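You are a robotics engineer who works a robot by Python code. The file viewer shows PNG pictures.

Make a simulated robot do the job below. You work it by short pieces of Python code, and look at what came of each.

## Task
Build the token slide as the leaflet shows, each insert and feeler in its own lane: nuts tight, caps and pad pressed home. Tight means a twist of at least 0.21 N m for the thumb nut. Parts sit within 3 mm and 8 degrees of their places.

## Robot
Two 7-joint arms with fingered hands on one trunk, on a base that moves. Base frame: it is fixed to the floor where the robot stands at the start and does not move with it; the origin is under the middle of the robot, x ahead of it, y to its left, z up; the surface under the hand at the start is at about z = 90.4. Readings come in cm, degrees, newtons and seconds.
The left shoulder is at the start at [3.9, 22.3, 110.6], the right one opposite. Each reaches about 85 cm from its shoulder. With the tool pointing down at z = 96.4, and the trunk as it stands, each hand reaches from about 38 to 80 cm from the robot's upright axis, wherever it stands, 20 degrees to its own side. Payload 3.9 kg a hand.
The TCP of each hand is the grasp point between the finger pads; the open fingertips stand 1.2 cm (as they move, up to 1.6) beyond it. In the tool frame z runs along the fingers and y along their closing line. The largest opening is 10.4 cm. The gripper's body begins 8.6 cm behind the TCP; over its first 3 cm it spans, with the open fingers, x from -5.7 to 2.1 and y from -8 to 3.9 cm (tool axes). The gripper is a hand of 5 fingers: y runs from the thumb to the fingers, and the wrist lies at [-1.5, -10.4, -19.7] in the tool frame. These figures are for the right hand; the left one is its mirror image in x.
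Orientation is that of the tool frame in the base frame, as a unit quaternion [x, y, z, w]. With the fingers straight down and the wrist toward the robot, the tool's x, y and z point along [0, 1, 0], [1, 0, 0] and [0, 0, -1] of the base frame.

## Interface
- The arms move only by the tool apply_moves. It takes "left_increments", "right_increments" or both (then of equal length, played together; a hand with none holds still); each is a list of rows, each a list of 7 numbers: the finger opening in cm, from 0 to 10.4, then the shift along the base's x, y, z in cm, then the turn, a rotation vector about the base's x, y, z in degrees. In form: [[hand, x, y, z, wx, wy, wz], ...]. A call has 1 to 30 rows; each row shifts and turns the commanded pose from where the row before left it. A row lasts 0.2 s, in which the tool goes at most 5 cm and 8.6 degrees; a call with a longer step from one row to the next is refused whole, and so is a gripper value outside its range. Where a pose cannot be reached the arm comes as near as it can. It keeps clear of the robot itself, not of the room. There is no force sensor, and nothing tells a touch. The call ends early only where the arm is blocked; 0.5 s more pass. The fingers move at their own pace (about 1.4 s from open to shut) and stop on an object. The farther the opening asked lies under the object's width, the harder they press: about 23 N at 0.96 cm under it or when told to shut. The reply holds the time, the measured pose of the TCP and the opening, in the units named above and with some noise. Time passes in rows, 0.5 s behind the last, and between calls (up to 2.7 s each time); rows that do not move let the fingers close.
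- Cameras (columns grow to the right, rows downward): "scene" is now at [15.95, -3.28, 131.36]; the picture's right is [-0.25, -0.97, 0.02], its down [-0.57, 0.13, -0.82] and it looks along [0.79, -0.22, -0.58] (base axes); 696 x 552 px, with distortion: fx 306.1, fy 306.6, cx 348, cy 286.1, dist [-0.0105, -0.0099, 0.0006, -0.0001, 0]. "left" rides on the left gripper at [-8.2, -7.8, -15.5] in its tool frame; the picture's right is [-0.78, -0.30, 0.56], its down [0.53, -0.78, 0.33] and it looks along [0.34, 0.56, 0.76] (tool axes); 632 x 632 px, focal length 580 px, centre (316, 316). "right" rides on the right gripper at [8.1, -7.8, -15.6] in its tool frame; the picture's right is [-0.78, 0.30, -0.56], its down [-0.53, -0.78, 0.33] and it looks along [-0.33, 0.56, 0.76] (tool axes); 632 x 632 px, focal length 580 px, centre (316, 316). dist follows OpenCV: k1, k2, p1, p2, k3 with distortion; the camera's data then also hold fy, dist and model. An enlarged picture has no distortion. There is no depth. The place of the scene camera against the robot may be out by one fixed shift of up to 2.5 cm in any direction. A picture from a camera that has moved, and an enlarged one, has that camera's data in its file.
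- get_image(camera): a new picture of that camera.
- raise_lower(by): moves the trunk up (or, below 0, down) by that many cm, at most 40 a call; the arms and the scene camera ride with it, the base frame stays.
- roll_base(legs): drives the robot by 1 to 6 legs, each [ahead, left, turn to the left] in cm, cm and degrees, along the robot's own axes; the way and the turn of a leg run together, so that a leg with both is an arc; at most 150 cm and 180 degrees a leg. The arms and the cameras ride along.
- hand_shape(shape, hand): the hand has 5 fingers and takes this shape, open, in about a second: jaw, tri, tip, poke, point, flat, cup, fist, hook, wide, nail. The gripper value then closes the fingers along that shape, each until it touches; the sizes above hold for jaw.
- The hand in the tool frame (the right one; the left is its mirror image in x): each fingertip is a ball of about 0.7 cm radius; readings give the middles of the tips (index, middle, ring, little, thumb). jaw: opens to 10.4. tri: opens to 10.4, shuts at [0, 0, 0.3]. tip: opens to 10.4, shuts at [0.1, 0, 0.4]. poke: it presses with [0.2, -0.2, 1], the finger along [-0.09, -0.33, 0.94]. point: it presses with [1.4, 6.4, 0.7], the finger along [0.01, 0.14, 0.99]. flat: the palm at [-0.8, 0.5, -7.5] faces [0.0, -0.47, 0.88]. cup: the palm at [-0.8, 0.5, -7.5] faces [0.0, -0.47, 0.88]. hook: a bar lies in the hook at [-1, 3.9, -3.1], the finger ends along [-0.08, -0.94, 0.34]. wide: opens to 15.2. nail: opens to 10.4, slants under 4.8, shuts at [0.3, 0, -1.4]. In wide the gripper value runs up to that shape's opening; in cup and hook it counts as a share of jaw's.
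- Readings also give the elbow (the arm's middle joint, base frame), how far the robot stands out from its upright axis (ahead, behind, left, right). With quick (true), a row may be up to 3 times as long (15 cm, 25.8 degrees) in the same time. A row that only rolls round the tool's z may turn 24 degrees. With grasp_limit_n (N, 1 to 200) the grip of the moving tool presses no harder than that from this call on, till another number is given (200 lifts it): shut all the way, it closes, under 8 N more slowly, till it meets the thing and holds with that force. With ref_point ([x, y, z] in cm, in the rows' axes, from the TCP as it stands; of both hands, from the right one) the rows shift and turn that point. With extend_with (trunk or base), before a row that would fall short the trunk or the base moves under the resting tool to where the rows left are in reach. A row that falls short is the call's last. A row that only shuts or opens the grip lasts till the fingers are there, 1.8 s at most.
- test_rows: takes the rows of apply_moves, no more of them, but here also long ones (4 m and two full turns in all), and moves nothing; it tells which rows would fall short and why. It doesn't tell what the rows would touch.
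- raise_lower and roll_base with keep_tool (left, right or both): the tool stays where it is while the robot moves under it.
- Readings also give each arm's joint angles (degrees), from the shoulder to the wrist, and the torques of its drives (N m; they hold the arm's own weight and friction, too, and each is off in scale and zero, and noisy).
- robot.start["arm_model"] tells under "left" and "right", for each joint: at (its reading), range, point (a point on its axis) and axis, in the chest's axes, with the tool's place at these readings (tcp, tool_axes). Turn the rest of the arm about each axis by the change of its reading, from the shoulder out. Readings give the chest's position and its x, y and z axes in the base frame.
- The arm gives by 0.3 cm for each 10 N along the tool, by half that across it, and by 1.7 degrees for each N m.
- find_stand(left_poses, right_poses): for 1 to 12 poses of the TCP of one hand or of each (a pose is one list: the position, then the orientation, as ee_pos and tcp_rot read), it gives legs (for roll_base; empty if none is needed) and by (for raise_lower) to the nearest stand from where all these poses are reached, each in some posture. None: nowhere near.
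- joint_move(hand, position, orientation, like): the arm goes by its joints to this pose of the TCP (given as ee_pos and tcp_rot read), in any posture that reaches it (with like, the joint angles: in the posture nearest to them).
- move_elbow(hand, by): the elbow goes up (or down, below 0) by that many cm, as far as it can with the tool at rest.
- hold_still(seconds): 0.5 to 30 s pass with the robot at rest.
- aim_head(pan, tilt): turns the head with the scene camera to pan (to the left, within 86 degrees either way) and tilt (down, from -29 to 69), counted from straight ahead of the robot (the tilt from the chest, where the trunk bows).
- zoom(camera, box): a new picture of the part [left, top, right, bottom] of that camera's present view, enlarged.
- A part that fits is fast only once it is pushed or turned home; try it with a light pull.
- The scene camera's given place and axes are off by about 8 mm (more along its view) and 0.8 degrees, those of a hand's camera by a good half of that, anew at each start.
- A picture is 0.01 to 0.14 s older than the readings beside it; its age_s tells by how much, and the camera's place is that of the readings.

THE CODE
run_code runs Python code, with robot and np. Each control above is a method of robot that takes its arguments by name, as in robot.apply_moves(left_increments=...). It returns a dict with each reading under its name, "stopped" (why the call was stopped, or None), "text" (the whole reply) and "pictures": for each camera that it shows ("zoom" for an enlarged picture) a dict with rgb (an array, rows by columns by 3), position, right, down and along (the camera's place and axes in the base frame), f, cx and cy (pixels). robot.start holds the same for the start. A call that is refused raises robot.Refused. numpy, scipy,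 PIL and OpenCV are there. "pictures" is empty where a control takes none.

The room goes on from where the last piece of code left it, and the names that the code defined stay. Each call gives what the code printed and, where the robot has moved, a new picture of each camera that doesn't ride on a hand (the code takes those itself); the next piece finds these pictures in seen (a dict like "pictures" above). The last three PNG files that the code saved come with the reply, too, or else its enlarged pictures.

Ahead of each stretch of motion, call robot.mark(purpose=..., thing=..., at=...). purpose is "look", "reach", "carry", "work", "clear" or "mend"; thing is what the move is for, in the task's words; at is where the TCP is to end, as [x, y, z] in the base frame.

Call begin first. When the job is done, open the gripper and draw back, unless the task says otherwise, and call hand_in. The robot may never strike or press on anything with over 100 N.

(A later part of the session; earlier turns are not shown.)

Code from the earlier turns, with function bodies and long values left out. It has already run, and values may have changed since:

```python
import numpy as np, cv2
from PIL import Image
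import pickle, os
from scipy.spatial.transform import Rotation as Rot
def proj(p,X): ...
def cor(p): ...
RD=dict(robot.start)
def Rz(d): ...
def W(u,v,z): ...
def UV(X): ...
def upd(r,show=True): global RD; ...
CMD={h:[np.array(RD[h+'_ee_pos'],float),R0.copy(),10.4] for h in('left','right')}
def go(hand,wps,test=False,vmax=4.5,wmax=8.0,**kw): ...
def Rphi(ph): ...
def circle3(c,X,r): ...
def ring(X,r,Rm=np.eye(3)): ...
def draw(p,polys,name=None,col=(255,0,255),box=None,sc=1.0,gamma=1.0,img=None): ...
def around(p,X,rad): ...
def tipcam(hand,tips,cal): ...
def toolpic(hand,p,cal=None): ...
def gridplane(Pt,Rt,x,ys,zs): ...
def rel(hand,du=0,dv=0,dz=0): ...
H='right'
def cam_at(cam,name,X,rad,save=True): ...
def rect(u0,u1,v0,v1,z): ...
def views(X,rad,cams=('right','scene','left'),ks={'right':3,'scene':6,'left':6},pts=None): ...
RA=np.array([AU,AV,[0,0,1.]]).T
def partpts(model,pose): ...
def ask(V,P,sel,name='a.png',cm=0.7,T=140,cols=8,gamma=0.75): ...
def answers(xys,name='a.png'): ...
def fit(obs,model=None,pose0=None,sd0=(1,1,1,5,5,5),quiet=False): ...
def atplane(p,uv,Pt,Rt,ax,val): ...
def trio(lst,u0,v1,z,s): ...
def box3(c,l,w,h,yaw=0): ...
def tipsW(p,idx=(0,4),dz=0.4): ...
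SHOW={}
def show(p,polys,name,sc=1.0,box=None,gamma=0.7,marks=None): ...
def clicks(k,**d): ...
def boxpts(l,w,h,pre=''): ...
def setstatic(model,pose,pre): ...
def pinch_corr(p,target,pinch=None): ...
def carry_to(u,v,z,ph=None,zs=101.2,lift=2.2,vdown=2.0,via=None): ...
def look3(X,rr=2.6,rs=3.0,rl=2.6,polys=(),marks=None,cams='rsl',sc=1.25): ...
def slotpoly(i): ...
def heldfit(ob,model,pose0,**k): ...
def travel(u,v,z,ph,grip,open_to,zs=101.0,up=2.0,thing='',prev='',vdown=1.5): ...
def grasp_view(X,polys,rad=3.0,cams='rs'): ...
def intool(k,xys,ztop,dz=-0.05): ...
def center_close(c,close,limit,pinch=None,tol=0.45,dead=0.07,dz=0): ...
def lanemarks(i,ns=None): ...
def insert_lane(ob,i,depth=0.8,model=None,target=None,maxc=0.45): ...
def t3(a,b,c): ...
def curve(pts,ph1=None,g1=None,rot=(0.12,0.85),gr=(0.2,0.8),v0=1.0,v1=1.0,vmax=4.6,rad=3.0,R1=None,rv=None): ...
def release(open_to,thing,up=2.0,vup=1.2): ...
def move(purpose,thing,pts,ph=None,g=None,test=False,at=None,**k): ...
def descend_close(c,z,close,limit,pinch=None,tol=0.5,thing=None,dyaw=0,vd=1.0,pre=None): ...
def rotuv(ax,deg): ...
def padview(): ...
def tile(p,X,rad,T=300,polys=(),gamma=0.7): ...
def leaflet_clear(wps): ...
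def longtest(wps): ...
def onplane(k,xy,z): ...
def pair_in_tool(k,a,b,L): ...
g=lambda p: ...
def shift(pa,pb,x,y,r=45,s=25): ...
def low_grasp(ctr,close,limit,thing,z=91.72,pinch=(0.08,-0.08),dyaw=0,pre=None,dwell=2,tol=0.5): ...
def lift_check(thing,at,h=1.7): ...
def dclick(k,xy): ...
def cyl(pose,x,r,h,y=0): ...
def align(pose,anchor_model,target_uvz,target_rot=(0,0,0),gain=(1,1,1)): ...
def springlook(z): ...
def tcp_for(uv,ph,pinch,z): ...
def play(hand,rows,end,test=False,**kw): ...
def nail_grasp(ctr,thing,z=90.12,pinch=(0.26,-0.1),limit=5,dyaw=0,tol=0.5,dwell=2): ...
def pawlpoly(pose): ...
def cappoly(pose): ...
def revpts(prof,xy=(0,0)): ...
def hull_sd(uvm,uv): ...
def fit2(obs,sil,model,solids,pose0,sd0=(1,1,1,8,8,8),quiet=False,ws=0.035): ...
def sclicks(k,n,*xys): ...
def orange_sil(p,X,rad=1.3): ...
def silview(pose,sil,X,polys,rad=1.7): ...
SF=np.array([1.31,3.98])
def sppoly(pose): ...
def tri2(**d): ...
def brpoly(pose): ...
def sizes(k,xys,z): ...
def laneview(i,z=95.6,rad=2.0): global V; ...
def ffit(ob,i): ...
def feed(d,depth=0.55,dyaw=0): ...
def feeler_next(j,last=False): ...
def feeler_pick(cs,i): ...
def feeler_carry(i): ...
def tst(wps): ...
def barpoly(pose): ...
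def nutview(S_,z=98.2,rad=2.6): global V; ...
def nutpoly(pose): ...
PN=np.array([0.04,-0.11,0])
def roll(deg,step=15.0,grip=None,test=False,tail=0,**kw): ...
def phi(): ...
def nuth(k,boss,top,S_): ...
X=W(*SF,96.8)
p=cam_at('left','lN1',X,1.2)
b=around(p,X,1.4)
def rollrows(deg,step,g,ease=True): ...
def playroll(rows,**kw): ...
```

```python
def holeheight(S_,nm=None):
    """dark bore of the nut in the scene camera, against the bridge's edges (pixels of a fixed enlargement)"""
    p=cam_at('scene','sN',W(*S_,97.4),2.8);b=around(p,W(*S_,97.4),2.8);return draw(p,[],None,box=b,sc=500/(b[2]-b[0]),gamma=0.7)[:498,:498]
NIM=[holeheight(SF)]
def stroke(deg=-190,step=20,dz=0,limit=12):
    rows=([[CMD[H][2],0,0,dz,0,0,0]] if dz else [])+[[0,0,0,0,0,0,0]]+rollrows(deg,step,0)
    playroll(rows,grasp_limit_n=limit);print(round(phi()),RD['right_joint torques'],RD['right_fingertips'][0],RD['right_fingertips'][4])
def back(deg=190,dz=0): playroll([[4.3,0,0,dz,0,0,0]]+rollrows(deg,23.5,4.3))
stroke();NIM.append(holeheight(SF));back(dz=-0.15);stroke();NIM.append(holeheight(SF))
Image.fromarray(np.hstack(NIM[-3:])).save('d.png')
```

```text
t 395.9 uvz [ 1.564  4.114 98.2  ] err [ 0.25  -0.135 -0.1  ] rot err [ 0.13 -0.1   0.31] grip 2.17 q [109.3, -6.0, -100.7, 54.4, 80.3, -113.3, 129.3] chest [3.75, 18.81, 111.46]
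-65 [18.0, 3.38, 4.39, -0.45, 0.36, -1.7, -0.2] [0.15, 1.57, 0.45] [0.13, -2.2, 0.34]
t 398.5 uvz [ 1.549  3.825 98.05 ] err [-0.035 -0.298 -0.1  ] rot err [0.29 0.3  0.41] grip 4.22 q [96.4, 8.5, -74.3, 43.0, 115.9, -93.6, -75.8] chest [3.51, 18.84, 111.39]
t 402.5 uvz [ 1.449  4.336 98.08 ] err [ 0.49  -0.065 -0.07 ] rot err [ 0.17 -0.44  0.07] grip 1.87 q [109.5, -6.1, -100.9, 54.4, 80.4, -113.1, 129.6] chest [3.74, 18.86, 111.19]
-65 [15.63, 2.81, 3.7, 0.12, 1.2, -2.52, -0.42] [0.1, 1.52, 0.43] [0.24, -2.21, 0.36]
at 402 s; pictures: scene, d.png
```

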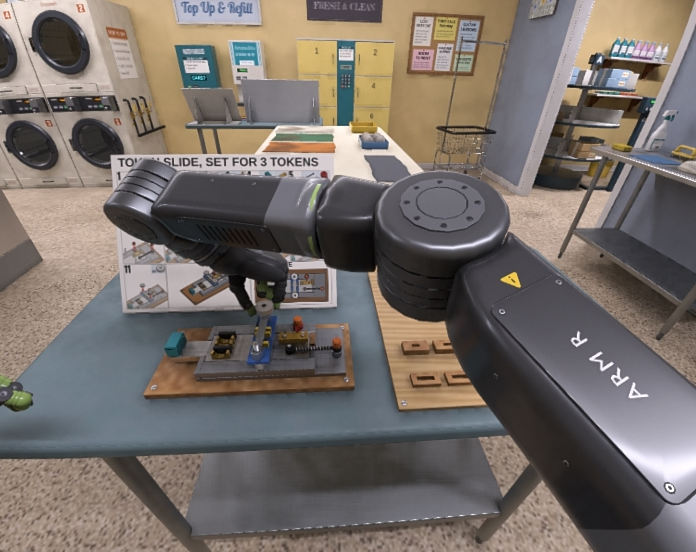

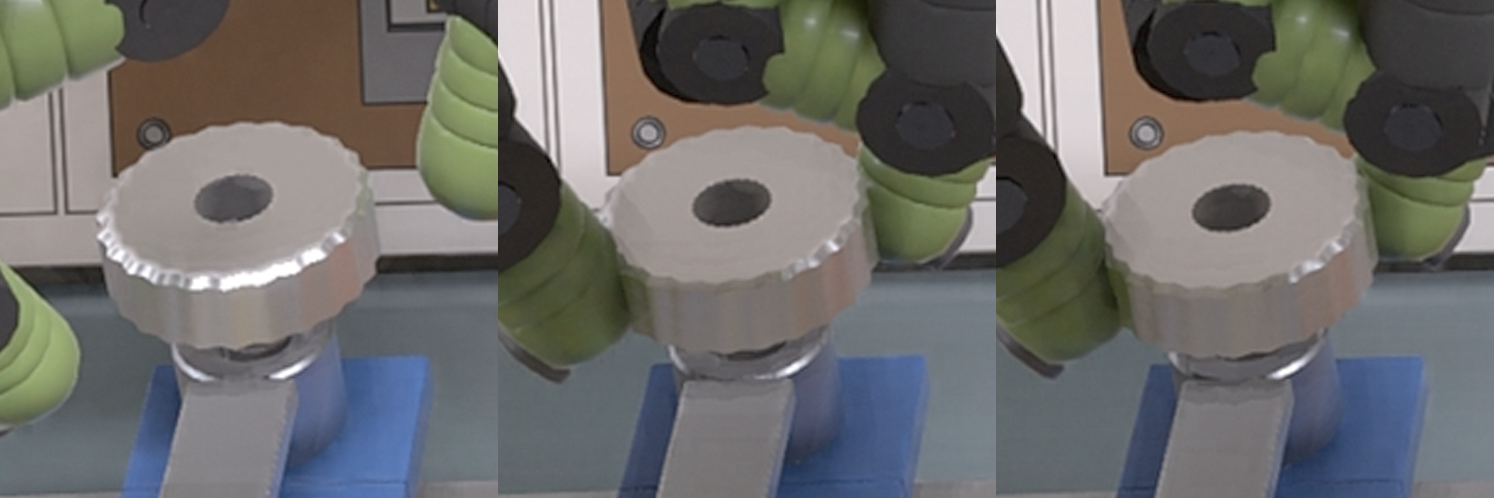

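```python
nutview(SF,97.4,2.8);print(UV(CMD[H][0]))
```

```text
[ 1.479  3.843 98.15 ]
at 402 s; pictures: a.png, b.png, c.png
```

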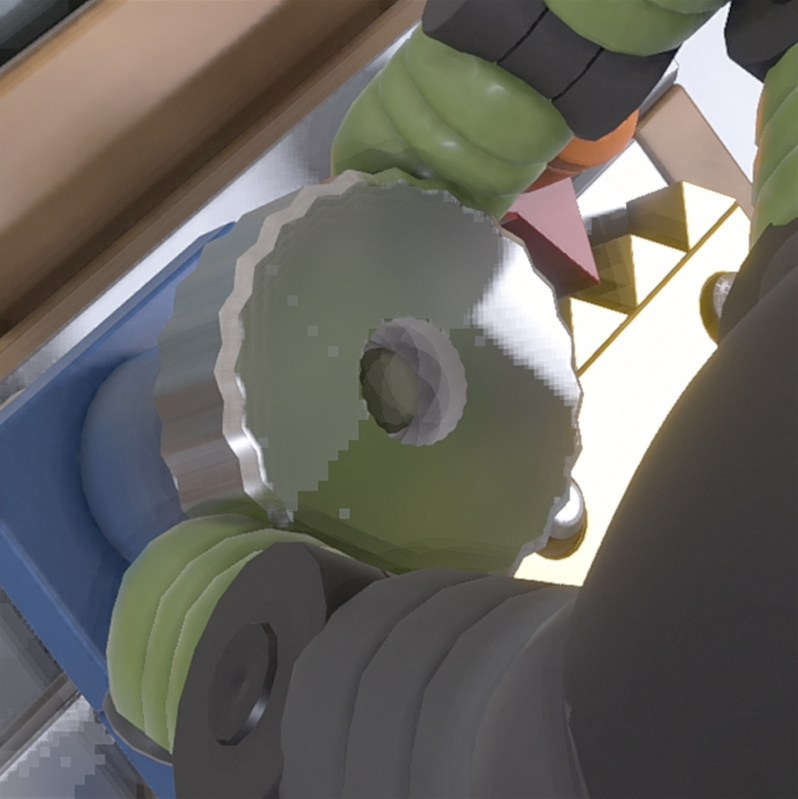

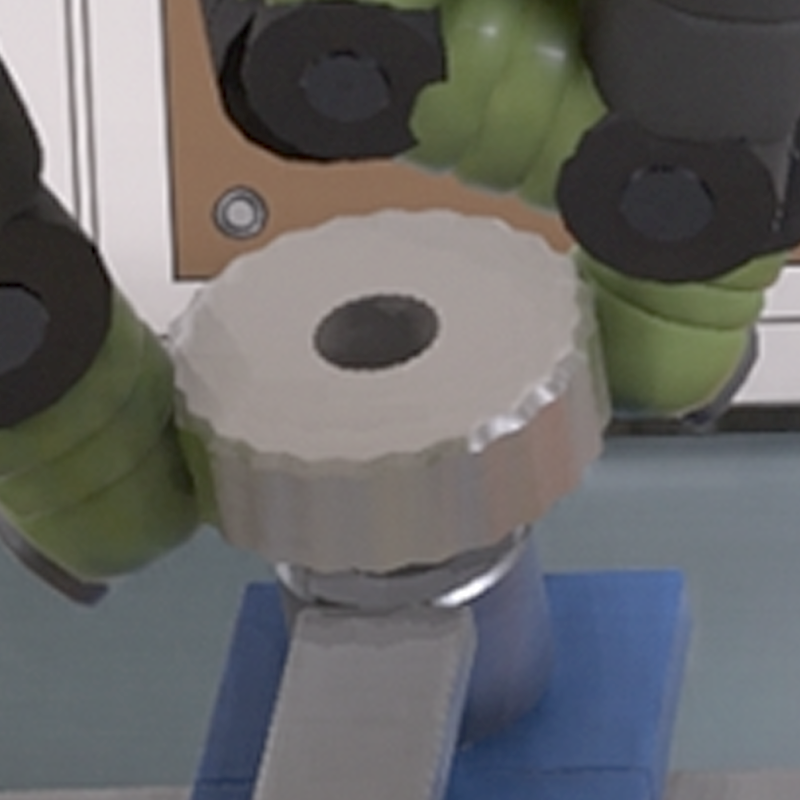

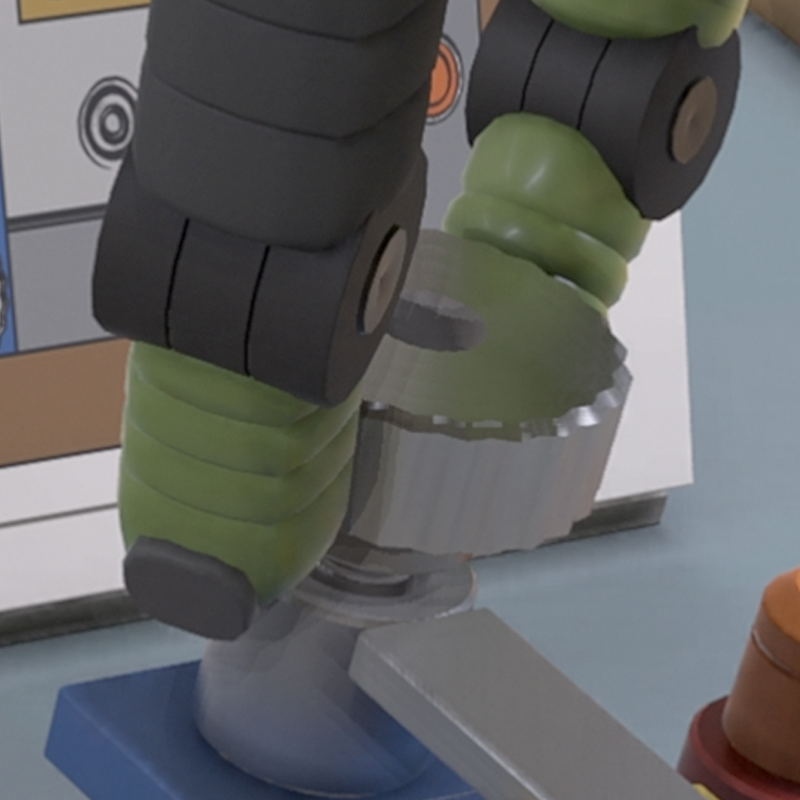

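```python
def holey(im):
    g=cv2.GaussianBlur(im,(0,0),1.2).astype(float);L=g.mean(2);sub=L[160:270,170:300];m=(sub<(np.percentile(sub,8)+np.percentile(sub,75))/2).astype(np.uint8)
    n,lab,st,ce=cv2.connectedComponentsWithStats(m);k=1+np.argmax(st[1:,4]);y=ce[k][1]+160
    bl=(g[...,2]-g[...,0])[:,375:410].mean(1);d=np.diff(bl)[330:390];j=np.argmax(d);w=np.clip(d[max(0,j-3):j+4],0,None);e=330+max(0,j-3)+(w*np.arange(len(w))).sum()/w.sum()
    return round(float((e-y)/71),3)
print([holey(i) for i in NIM])
back(190,dz=-0.05);stroke(-180,17);NIM.append(holeheight(SF));print(holey(NIM[-1]))
for k in range(3):
    back(180,dz=-0.03);stroke(-180,17);NIM.append(holeheight(SF));print(holey(NIM[-1]))
Image.fromarray(np.hstack(NIM[-3:])).save('d.png');look3(W(*SF,97),rl=2.4,cams='l');
```

```text
[2.201, 2.151, 2.086]
t 406.2 uvz [ 1.464  3.951 98.04 ] err [ 0.105 -0.238 -0.06 ] rot err [0.11 0.02 0.08] grip 4.24 q [96.7, 8.9, -74.1, 44.1, 115.6, -93.1, -74.9] chest [3.64, 18.86, 111.28]
t 410.2 uvz [ 1.484  4.261 97.93 ] err [ 0.389 -0.085 -0.17 ] rot err [ 0.27 -0.18  0.08] grip 2.45 q [110.4, -2.6, -100.3, 62.0, 78.2, -109.5, 124.4] chest [3.86, 18.79, 111.13]
-55 [16.15, 2.26, 3.96, 0.23, 1.27, -2.47, -0.49] [0.09, 1.58, 0.33] [0.28, -2.05, 0.29]
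2.037
t 413.9 uvz [ 1.501  3.918 98.   ] err [ 0.065 -0.268 -0.07 ] rot err [0.24 0.52 0.19] grip 4.18 q [95.7, 8.2, -73.5, 42.6, 115.0, -93.8, -75.8] chest [3.44, 18.85, 111.68]
t 417.9 uvz [ 1.343  4.203 98.03 ] err [ 0.359  0.065 -0.04 ] rot err [ 0.41 -0.26  0.3 ] grip 2.22 q [106.1, -2.4, -95.6, 61.5, 72.3, -111.7, 123.5] chest [3.63, 19.02, 111.75]
-55 [15.91, 3.17, 3.77, -0.05, 1.01, -2.73, -0.45] [0.02, 1.81, 0.38] [0.18, -1.98, 0.41]
1.943
t 421.4 uvz [ 1.494  3.794 98.06 ] err [-0.055 -0.238  0.02 ] rot err [ 0.25 -0.06  0.3 ] grip 4.3 q [94.9, 8.5, -73.4, 43.2, 114.4, -93.2, -76.0] chest [3.31, 18.77, 112.08]
t 425.5 uvz [ 1.522  4.228 98.02 ] err [ 0.349 -0.115 -0.02 ] rot err [ 0.34 -0.51  0.3 ] grip 2.3 q [106.1, -2.0, -95.6, 62.1, 72.2, -111.6, 123.8] chest [3.65, 18.89, 111.85]
-55 [16.28, 2.71, 4.05, 0.34, 1.04, -2.74, -0.41] [0.04, 1.61, 0.46] [0.37, -2.08, 0.33]
1.899
t 429.1 uvz [ 1.447  3.826 98.06 ] err [-0.015 -0.198  0.05 ] rot err [ 0.02 -0.11  0.41] grip 4.2 q [94.9, 8.3, -74.0, 42.7, 114.7, -93.1, -76.5] chest [3.21, 18.81, 112.37]
t 433.1 uvz [ 1.435  4.251 97.97 ] err [ 0.389 -0.035 -0.04 ] rot err [ 0.5  -0.71  0.3 ] grip 2.12 q [106.2, -2.2, -97.2, 62.1, 73.3, -110.4, 124.4] chest [3.44, 18.84, 112.36]
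-55 [16.48, 3.43, 3.58, -0.27, 0.84, -2.8, -0.45] [0.1, 1.71, 0.4] [0.34, -2.01, 0.32]
1.9
at 433 s; pictures: scene, d.png, c.png
```

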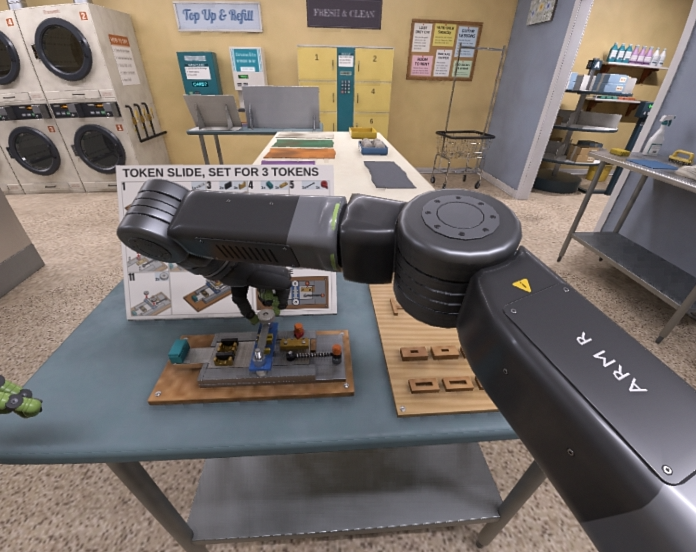

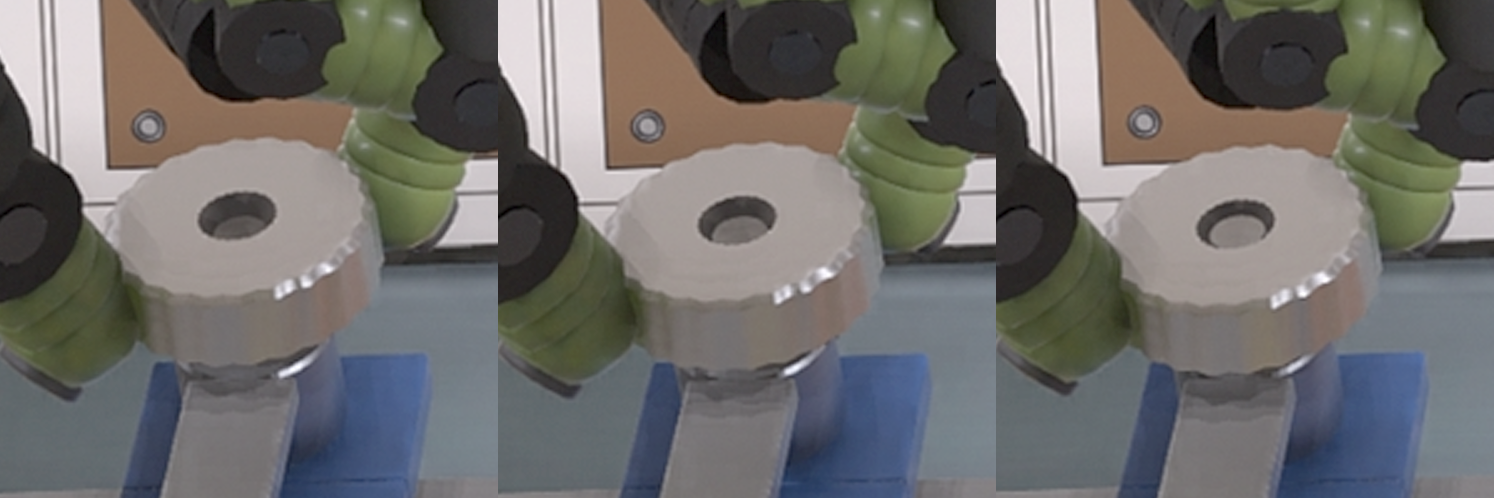

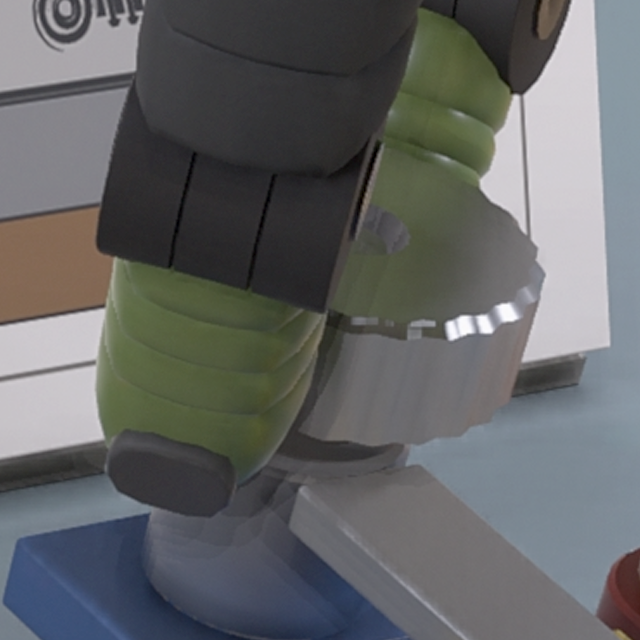

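```python
playroll([[4.3,0,0,0,0,0,0]]);print(RD['right_joint torques'])
nutview(SF,97.2,2.8);os.replace('a.png','d.png');SHOW['d']=SHOW['a'];os.replace('c.png','e.png');SHOW['e']=SHOW['c'];CM_d=[x.copy() if hasattr(x,'copy') else x for x in CMD[H]]
playroll(rollrows(180,23.5,4.3));print(RD['right_joint torques'])
V=look3(W(*SF,97.2),rr=2.8,cams='r');p=V['right'];b=around(p,W(*SF,97.2),2.8);show(p,[],'a.png',box=b,sc=800/(b[2]-b[0]))
Image.open('d.png').save('d.png');Image.open('e.png').save('e.png');Image.open('a.png').save('a.png')
```

```text
t 434.8 uvz [ 1.468  3.983 97.87 ] err [ 0.119 -0.015 -0.14 ] rot err [-0.09 -0.14  0.08] grip 4.01 q [106.1, -2.5, -97.4, 61.7, 73.5, -110.9, 123.9] chest [3.29, 18.77, 112.31]
[17.78, 2.42, 4.9, -0.75, -0.48, -0.25, 0.02]
t 437.3 uvz [ 1.449  3.816 97.91 ] err [-0.025 -0.198 -0.1  ] rot err [0.04 0.36 0.3 ] grip 4.01 q [95.5, 8.2, -75.2, 42.2, 116.2, -93.1, -76.7] chest [3.32, 18.84, 112.26]
[19.76, 1.06, 4.43, 0.97, 0.82, 0.2, 0.07]
at 437 s; pictures: scene, d.png, e.png, a.png
```

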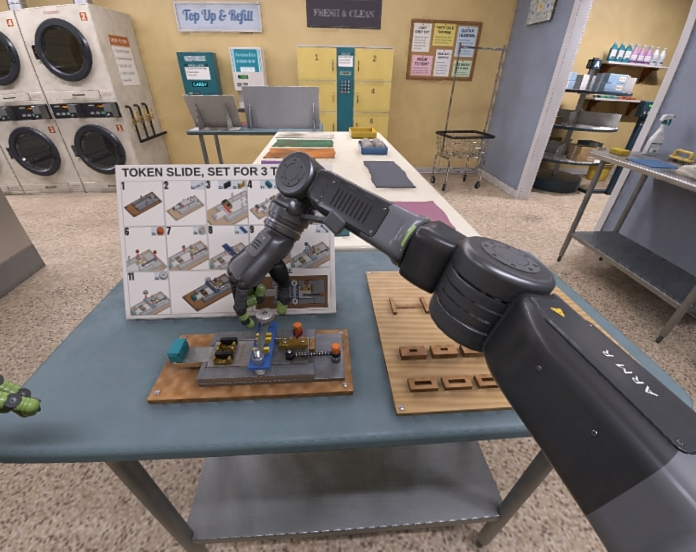

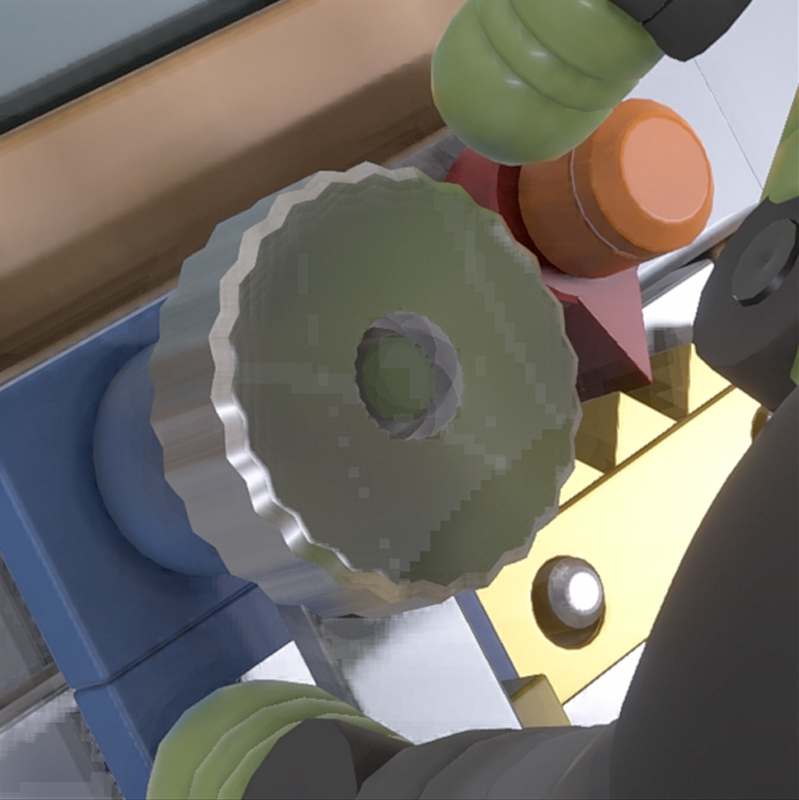

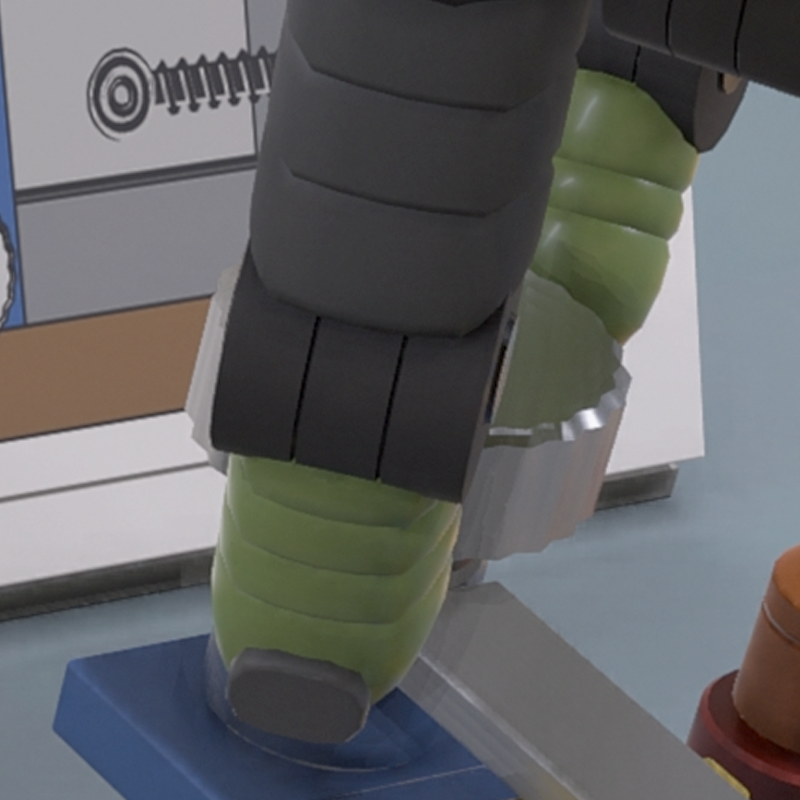

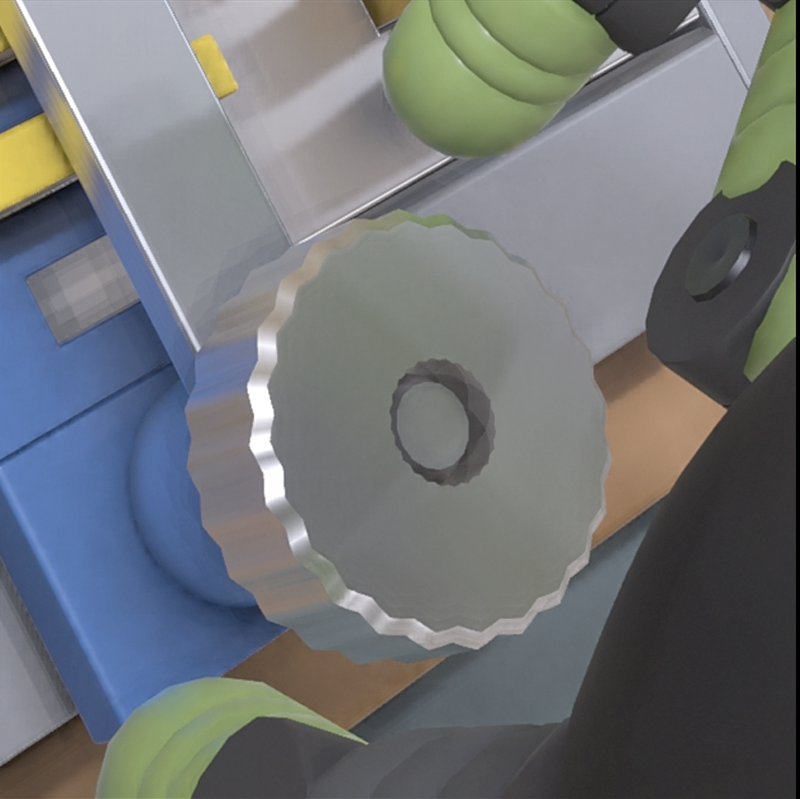

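```python
o1=intool('d',[(409,375)],97.83,dz=0.0)[0];o2=intool('a',[(443,423)],97.83,dz=0.0)[0]
e1=RA.T@(Rphi(-55)@np.r_[o1[:2]-PN[:2],0]);e2=RA.T@(Rphi(125)@np.r_[o2[:2]-PN[:2],0]);print(e1,e2,(e1+e2)/2,(o1+o2)/2)
```

```text
in tool [[0.49, -0.23, 0.18]] mean [ 0.49 -0.23  0.18]
in tool [[-0.24, -0.23, 0.18]] mean [-0.24 -0.23  0.18]
[-0.35   0.299  0.   ] [-0.063  0.3    0.   ] [-0.206  0.299  0.   ] [ 0.122 -0.228  0.18 ]
at 437 s; pictures: none, as the robot has not moved
```

```python
go(H,[(rel(H,-0.18,0.27,0),None,None,0.4)])
stroke(-180,17);NIM.append(holeheight(SF));back(180);stroke(-180,17);NIM.append(holeheight(SF))
Image.fromarray(np.hstack(NIM[-3:])).save('d.png');look3(W(*SF,97),rr=2.8,rl=2.4,cams='rl');
```

```text
t 437.8 uvz [ 1.3    4.164 97.83 ] err [ 0.046 -0.243 -0.18 ] rot err [-0.1   0.45  0.3 ] grip 4.01 q [95.7, 7.1, -75.3, 40.1, 115.9, -93.4, -77.5] chest [3.34, 18.85, 112.26]
t 441.3 uvz [ 1.472  4.218 97.89 ] err [ 0.05 -0.19 -0.12] rot err [ 0.14 -0.09  0.41] grip 2.12 q [108.1, -2.9, -99.7, 61.1, 76.2, -109.3, 123.8] chest [3.36, 18.94, 111.85]
-55 [18.17, 2.96, 4.37, -1.85, -1.01, -0.34, 0.14] [0.09, 1.7, 0.4] [-0.32, -2.2, 0.35]
t 444.9 uvz [ 1.282  4.201 97.84 ] err [ 0.086 -0.233 -0.17 ] rot err [ 0.25 -0.06  0.3 ] grip 4.22 q [95.5, 7.7, -74.5, 41.4, 115.4, -93.2, -77.0] chest [3.34, 18.86, 112.17]
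t 449.1 uvz [ 2.261  4.301 97.95 ] err [-0.02 -0.98 -0.06] rot err [-0.65 -0.25 -0.17] grip 1.17 q [105.9, -2.8, -98.5, 60.4, 73.6, -110.5, 123.4] chest [3.05, 18.45, 112.53]
-55 [19.03, -3.37, 7.84, 0.07, -0.2, 2.69, 0.32] [0.06, 1.0, 0.29] [-1.18, -0.07, -0.33]
at 449 s; pictures: scene, d.png, a.png, c.png
```

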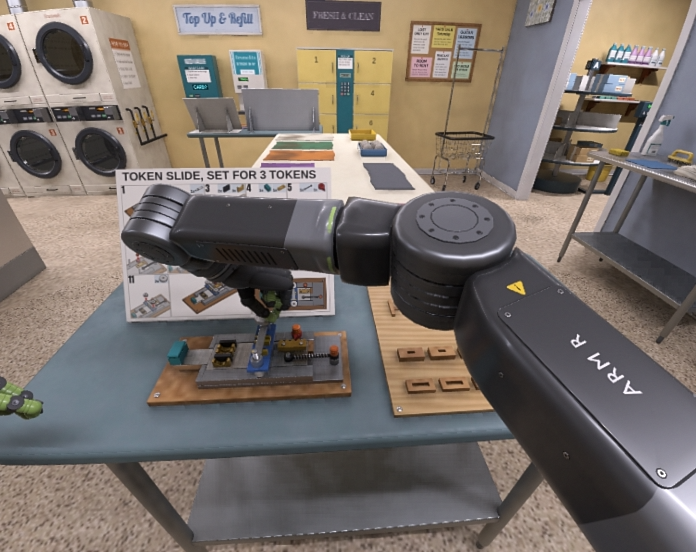

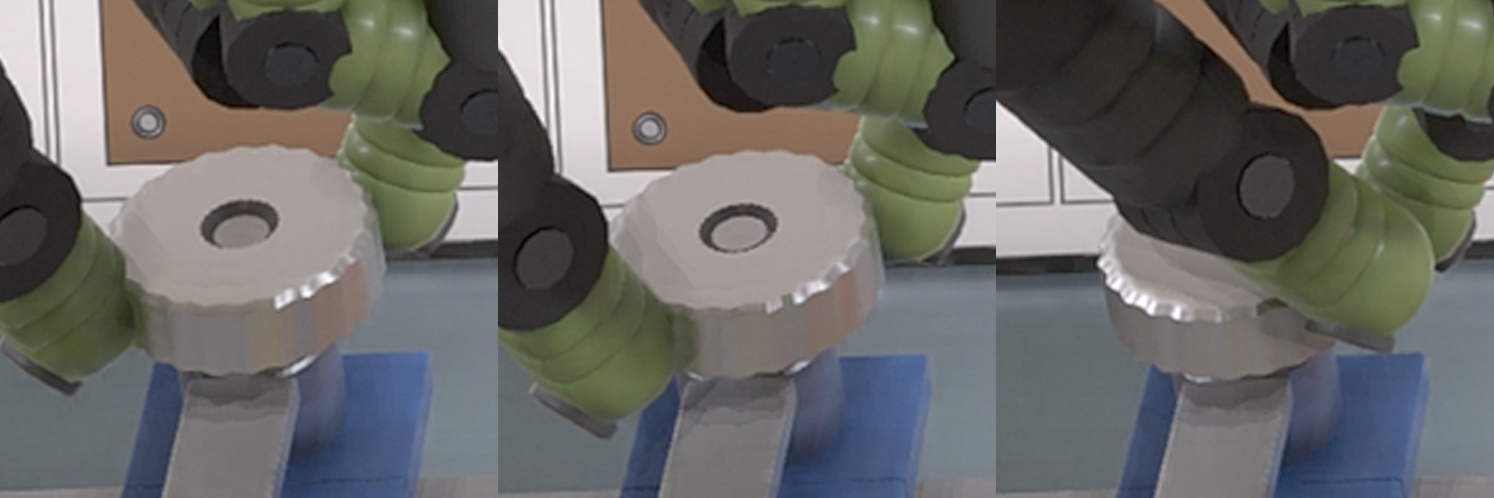

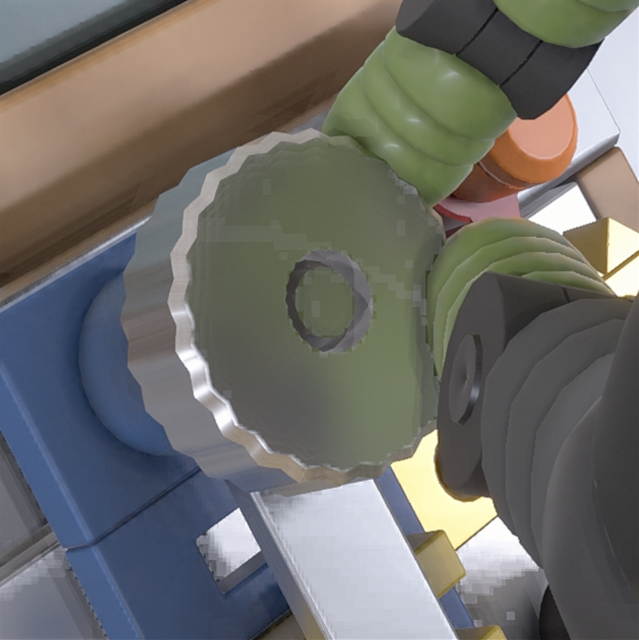

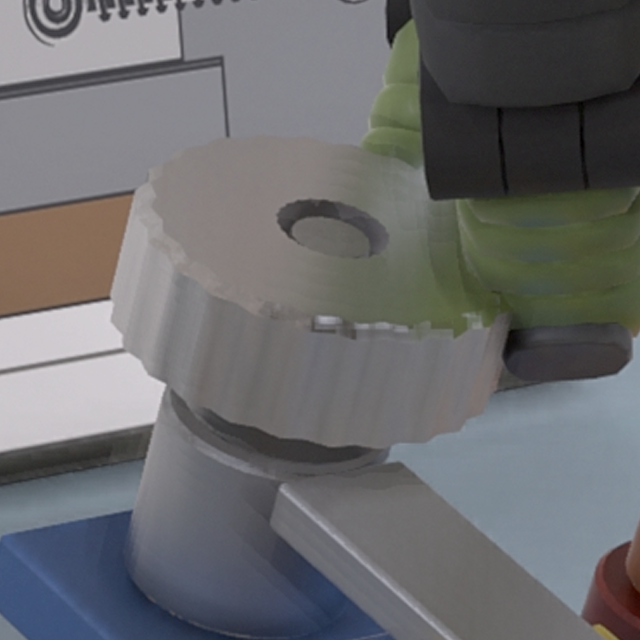

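```python
robot.mark(purpose='mend',thing='thumb nut',at=[float(x) for x in rel(H,0,0,1.6)])
go(H,[(rel(H,0,0,0.6),None,4.3,0.6),(rel(H,0,0,1.6),None,None,0.6)]);print(RD['right_joint torques'],RD['right_fingertips'])
look3(W(1.3,2,96.5),rr=3.5,rs=5,rl=5);
AM=robot.start['arm_model']['right'];print([k for k in RD if 'chest' in k],[RD[k] for k in RD if 'chest' in k])
```

```text
t 450.2 uvz [ 1.606  4.366 99.44 ] err [ 0.17 -0.35 -0.17] rot err [-0.16  0.2  -0.03] grip 4.41 q [107.2, -3.3, -97.4, 59.2, 74.1, -111.3, 121.8] chest [3.14, 18.78, 112.42]
[18.17, 2.03, 4.79, -1.13, -0.44, -0.3, -0.01] [[-0.02, 2.86, 0.39], [-0.88, -0.4, -4.65], [-2.52, -0.72, -5.57], [-3.75, -0.83, -6.24], [-0.02, -3.01, 0.26]]
['chest position', 'chest axes'] [[3.14, 18.78, 112.42], [[0.9965, 0.0, -0.0841], [-0.0001, 1.0, -0.0018], [0.0841, 0.0018, 0.9965]]]
at 450 s; pictures: scene, a.png, b.png, c.png
```

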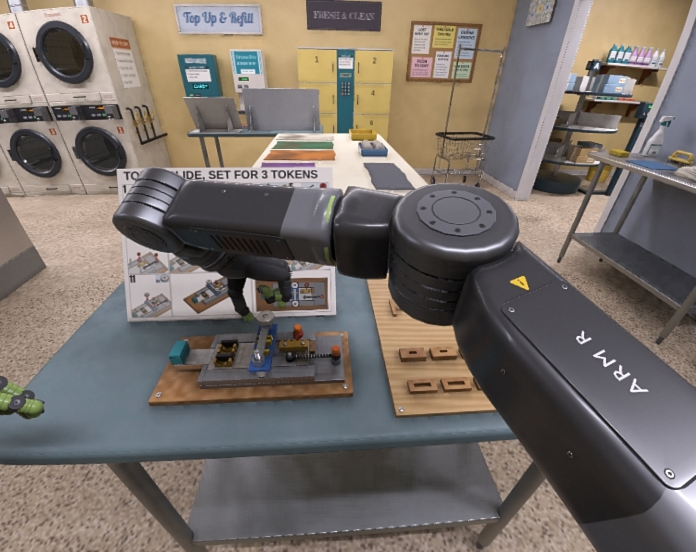

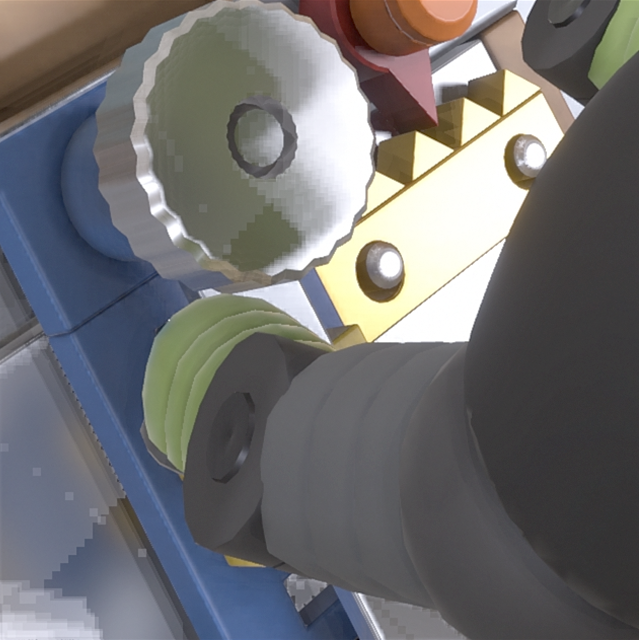

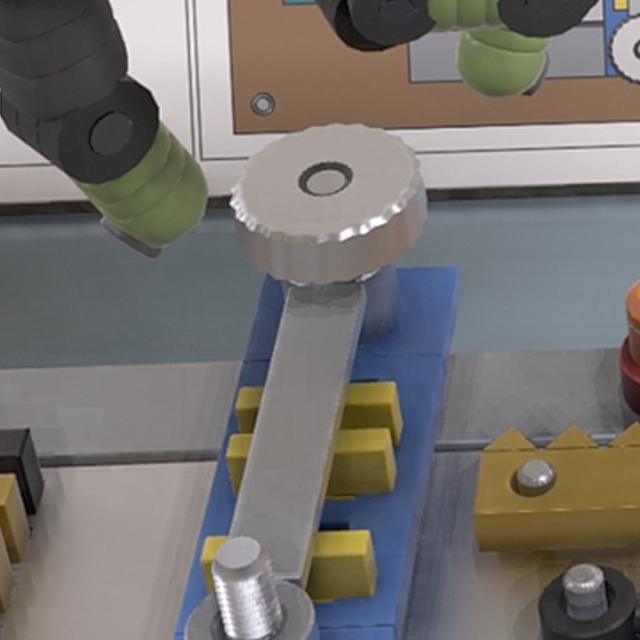

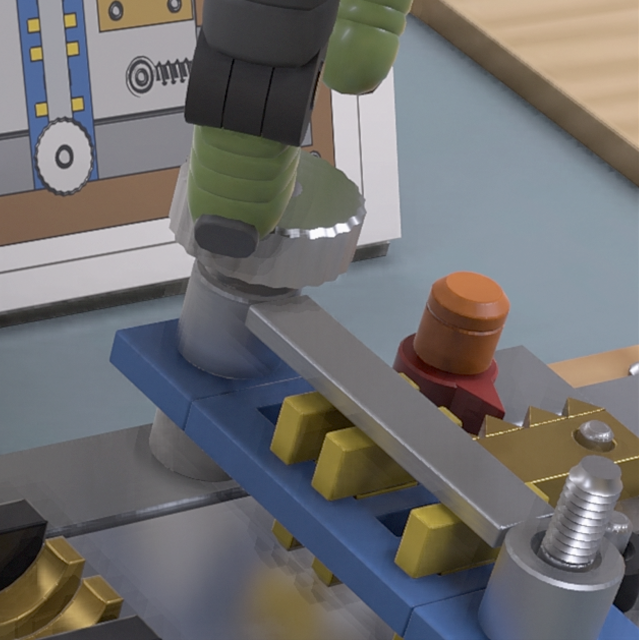

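```python
def fk(q,rd):
    C=np.array(rd['chest axes']).T;c0=np.array(rd['chest position']);Rt=np.eye(3);t=np.zeros(3);ax=[];pt=[]
    for i in range(7):
        a=Rt@np.array(AM['axis'][i]);p=Rt@np.array(AM['point'][i])+t;ax.append(C@a);pt.append(C@p+c0)
        Q_=Rot.from_rotvec(a/np.linalg.norm(a)*np.radians(q[i]-AM['at'][i])).as_matrix();Rt=Q_@Rt;t=Q_@(t-p)+p
    return np.array(ax),np.array(pt),C@(Rt@np.array(AM['tcp'])+t)+c0
def JT(rd,off=(0,0,-0.8)):
    ax,pt,tcp=fk(rd['right_joint angles'],rd);X=tcp+np.array(off);return np.c_[np.cross(ax,(X-pt)/100),ax]
print(fk(RD['right_joint angles'],RD)[2],RD['right_ee_pos'])
J=JT(RD);print(J.round(3))
sig=np.array([0.6,0.6,0.35,0.35,0.12,0.12,0.05])
def wrench(tau,tau0,J,prior=(20,20,20,0.15,0.15,2)):
    A=np.vstack([J/sig[:,None],np.diag(1/np.array(prior))]);b=np.r_[(np.array(tau)-tau0)/sig,np.zeros(6)]
    x=np.linalg.lstsq(A,b,rcond=None)[0];return x.round(2),np.sqrt(np.diag(np.linalg.inv(A.T@A))).round(2)
t00=(np.array([17.78,2.42,4.9,-0.75,-0.48,-0.25,0.02])+RD['right_joint torques'])/2
for tau in([16.48,3.43,3.58,-0.27,0.84,-2.8,-0.45],[18.17,2.96,4.37,-1.85,-1.01,-0.34,0.14],[19.03,-3.37,7.84,0.07,-0.2,2.69,0.32]): print(wrench(tau,t00,J))
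X=W(*SF,96.6);p=cam_at('left','lN2',X,1.2);b=around(p,X,1.5);show(p,[],'c.png',box=b,sc=800/(b[2]-b[0]))
```

```text
[60.515 17.213 99.466] [60.74, 17.11, 99.44]
[[ 0.135  0.002  0.535  0.    -1.     0.004]
 [ 0.201 -0.493  0.046  0.216 -0.003 -0.976]
 [-0.052  0.247  0.169  0.975  0.058  0.215]
 [-0.188  0.164 -0.065 -0.221  0.132  0.966]
 [-0.181  0.097 -0.092  0.475  0.88  -0.012]
 [ 0.129  0.184 -0.046  0.759 -0.403  0.512]
 [ 0.042  0.005  0.009  0.243 -0.554 -0.796]]
(array([-10.16,  -6.66,  -0.45,   0.01,   0.03,  -0.03]), array([0.78, 0.75, 0.88, 0.13, 0.14, 0.1 ]))
(array([ 2.15, -1.33,  0.1 , -0.04,  0.01, -0.09]), array([0.78, 0.75, 0.88, 0.13, 0.14, 0.1 ]))
(array([ 5.05, 12.99,  0.68, -0.02, -0.  , -0.04]), array([0.78, 0.75, 0.88, 0.13, 0.14, 0.1 ]))
at 450 s; pictures: c.png
```

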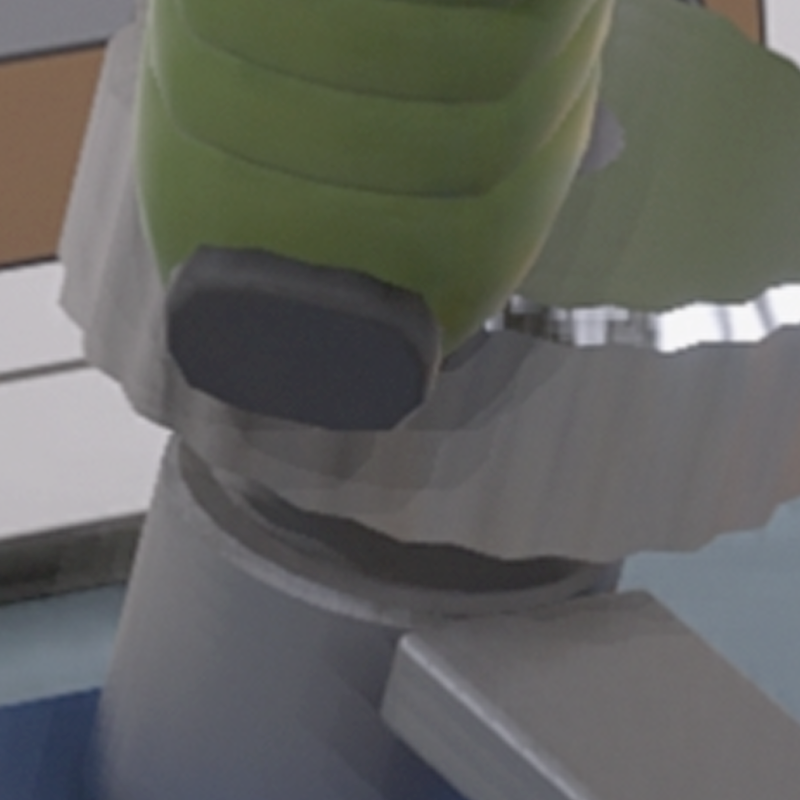

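```python
print([robot.get_image(camera='left')['right_joint torques'] for i in range(4)])
robot.mark(purpose='reach',thing='thumb nut',at=[float(x) for x in W(*SF,98)])
playroll(rollrows(145,23.5,4.3))
upd(robot.hand_shape(shape='tri',hand='right'),False);CMD[H][2]=10.4
go(H,[(None,None,4.3)]);print(phi(),RD['right_fingertips'],RD['right_joint torques'])
nutview(SF,98.0,3.4)
```

```text
Traceback (most recent call last):
  File "code209", line 1, in <module>
    print([robot.get_image(camera='left')['right_joint torques'] for i in range(4)])
           ~~~~~~~~~~~~~~~~~~~~~~~~~~~~~~^^^^^^^^^^^^^^^^^^^^^^^
KeyError: 'right_joint torques'
at 450 s; pictures: none, as the robot has not moved
```

```python
robot.mark(purpose='reach',thing='thumb nut',at=[float(x) for x in W(*SF,98)])
playroll(rollrows(145,23.5,4.3))
upd(robot.hand_shape(shape='tri',hand='right'),False);CMD[H][2]=10.4
go(H,[(None,None,4.3)]);print(phi(),RD['right_fingertips'],RD['right_joint torques'])
nutview(SF,98.0,3.4)
```

```text
t 452.2 uvz [ 1.323  4.148 99.51 ] err [-0.042 -0.247 -0.1  ] rot err [0.36 0.19 0.39] grip 4.42 q [96.7, 21.0, -78.6, 68.1, 107.5, -70.3, -33.9] chest [3.32, 18.72, 112.16]
t 455.2 uvz [ 1.333  4.201 99.52 ] err [ 0.008 -0.267 -0.09 ] rot err [0.38 0.31 0.28] grip 4.23 q [96.7, 21.0, -78.7, 68.1, 107.4, -70.2, -33.7] chest [3.32, 18.71, 112.16]
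89.99999999999993 [[0.91, 2.73, 0.42], [-0.93, 2.73, 0.41], [-2.55, -0.65, -5.47], [-3.53, -0.93, -6.25], [0.09, -2.88, 0.26]] [18.27, 1.38, 6.69, 0.92, 0.6, 0.73, 0.02]
at 455 s; pictures: scene, a.png, b.png, c.png
```

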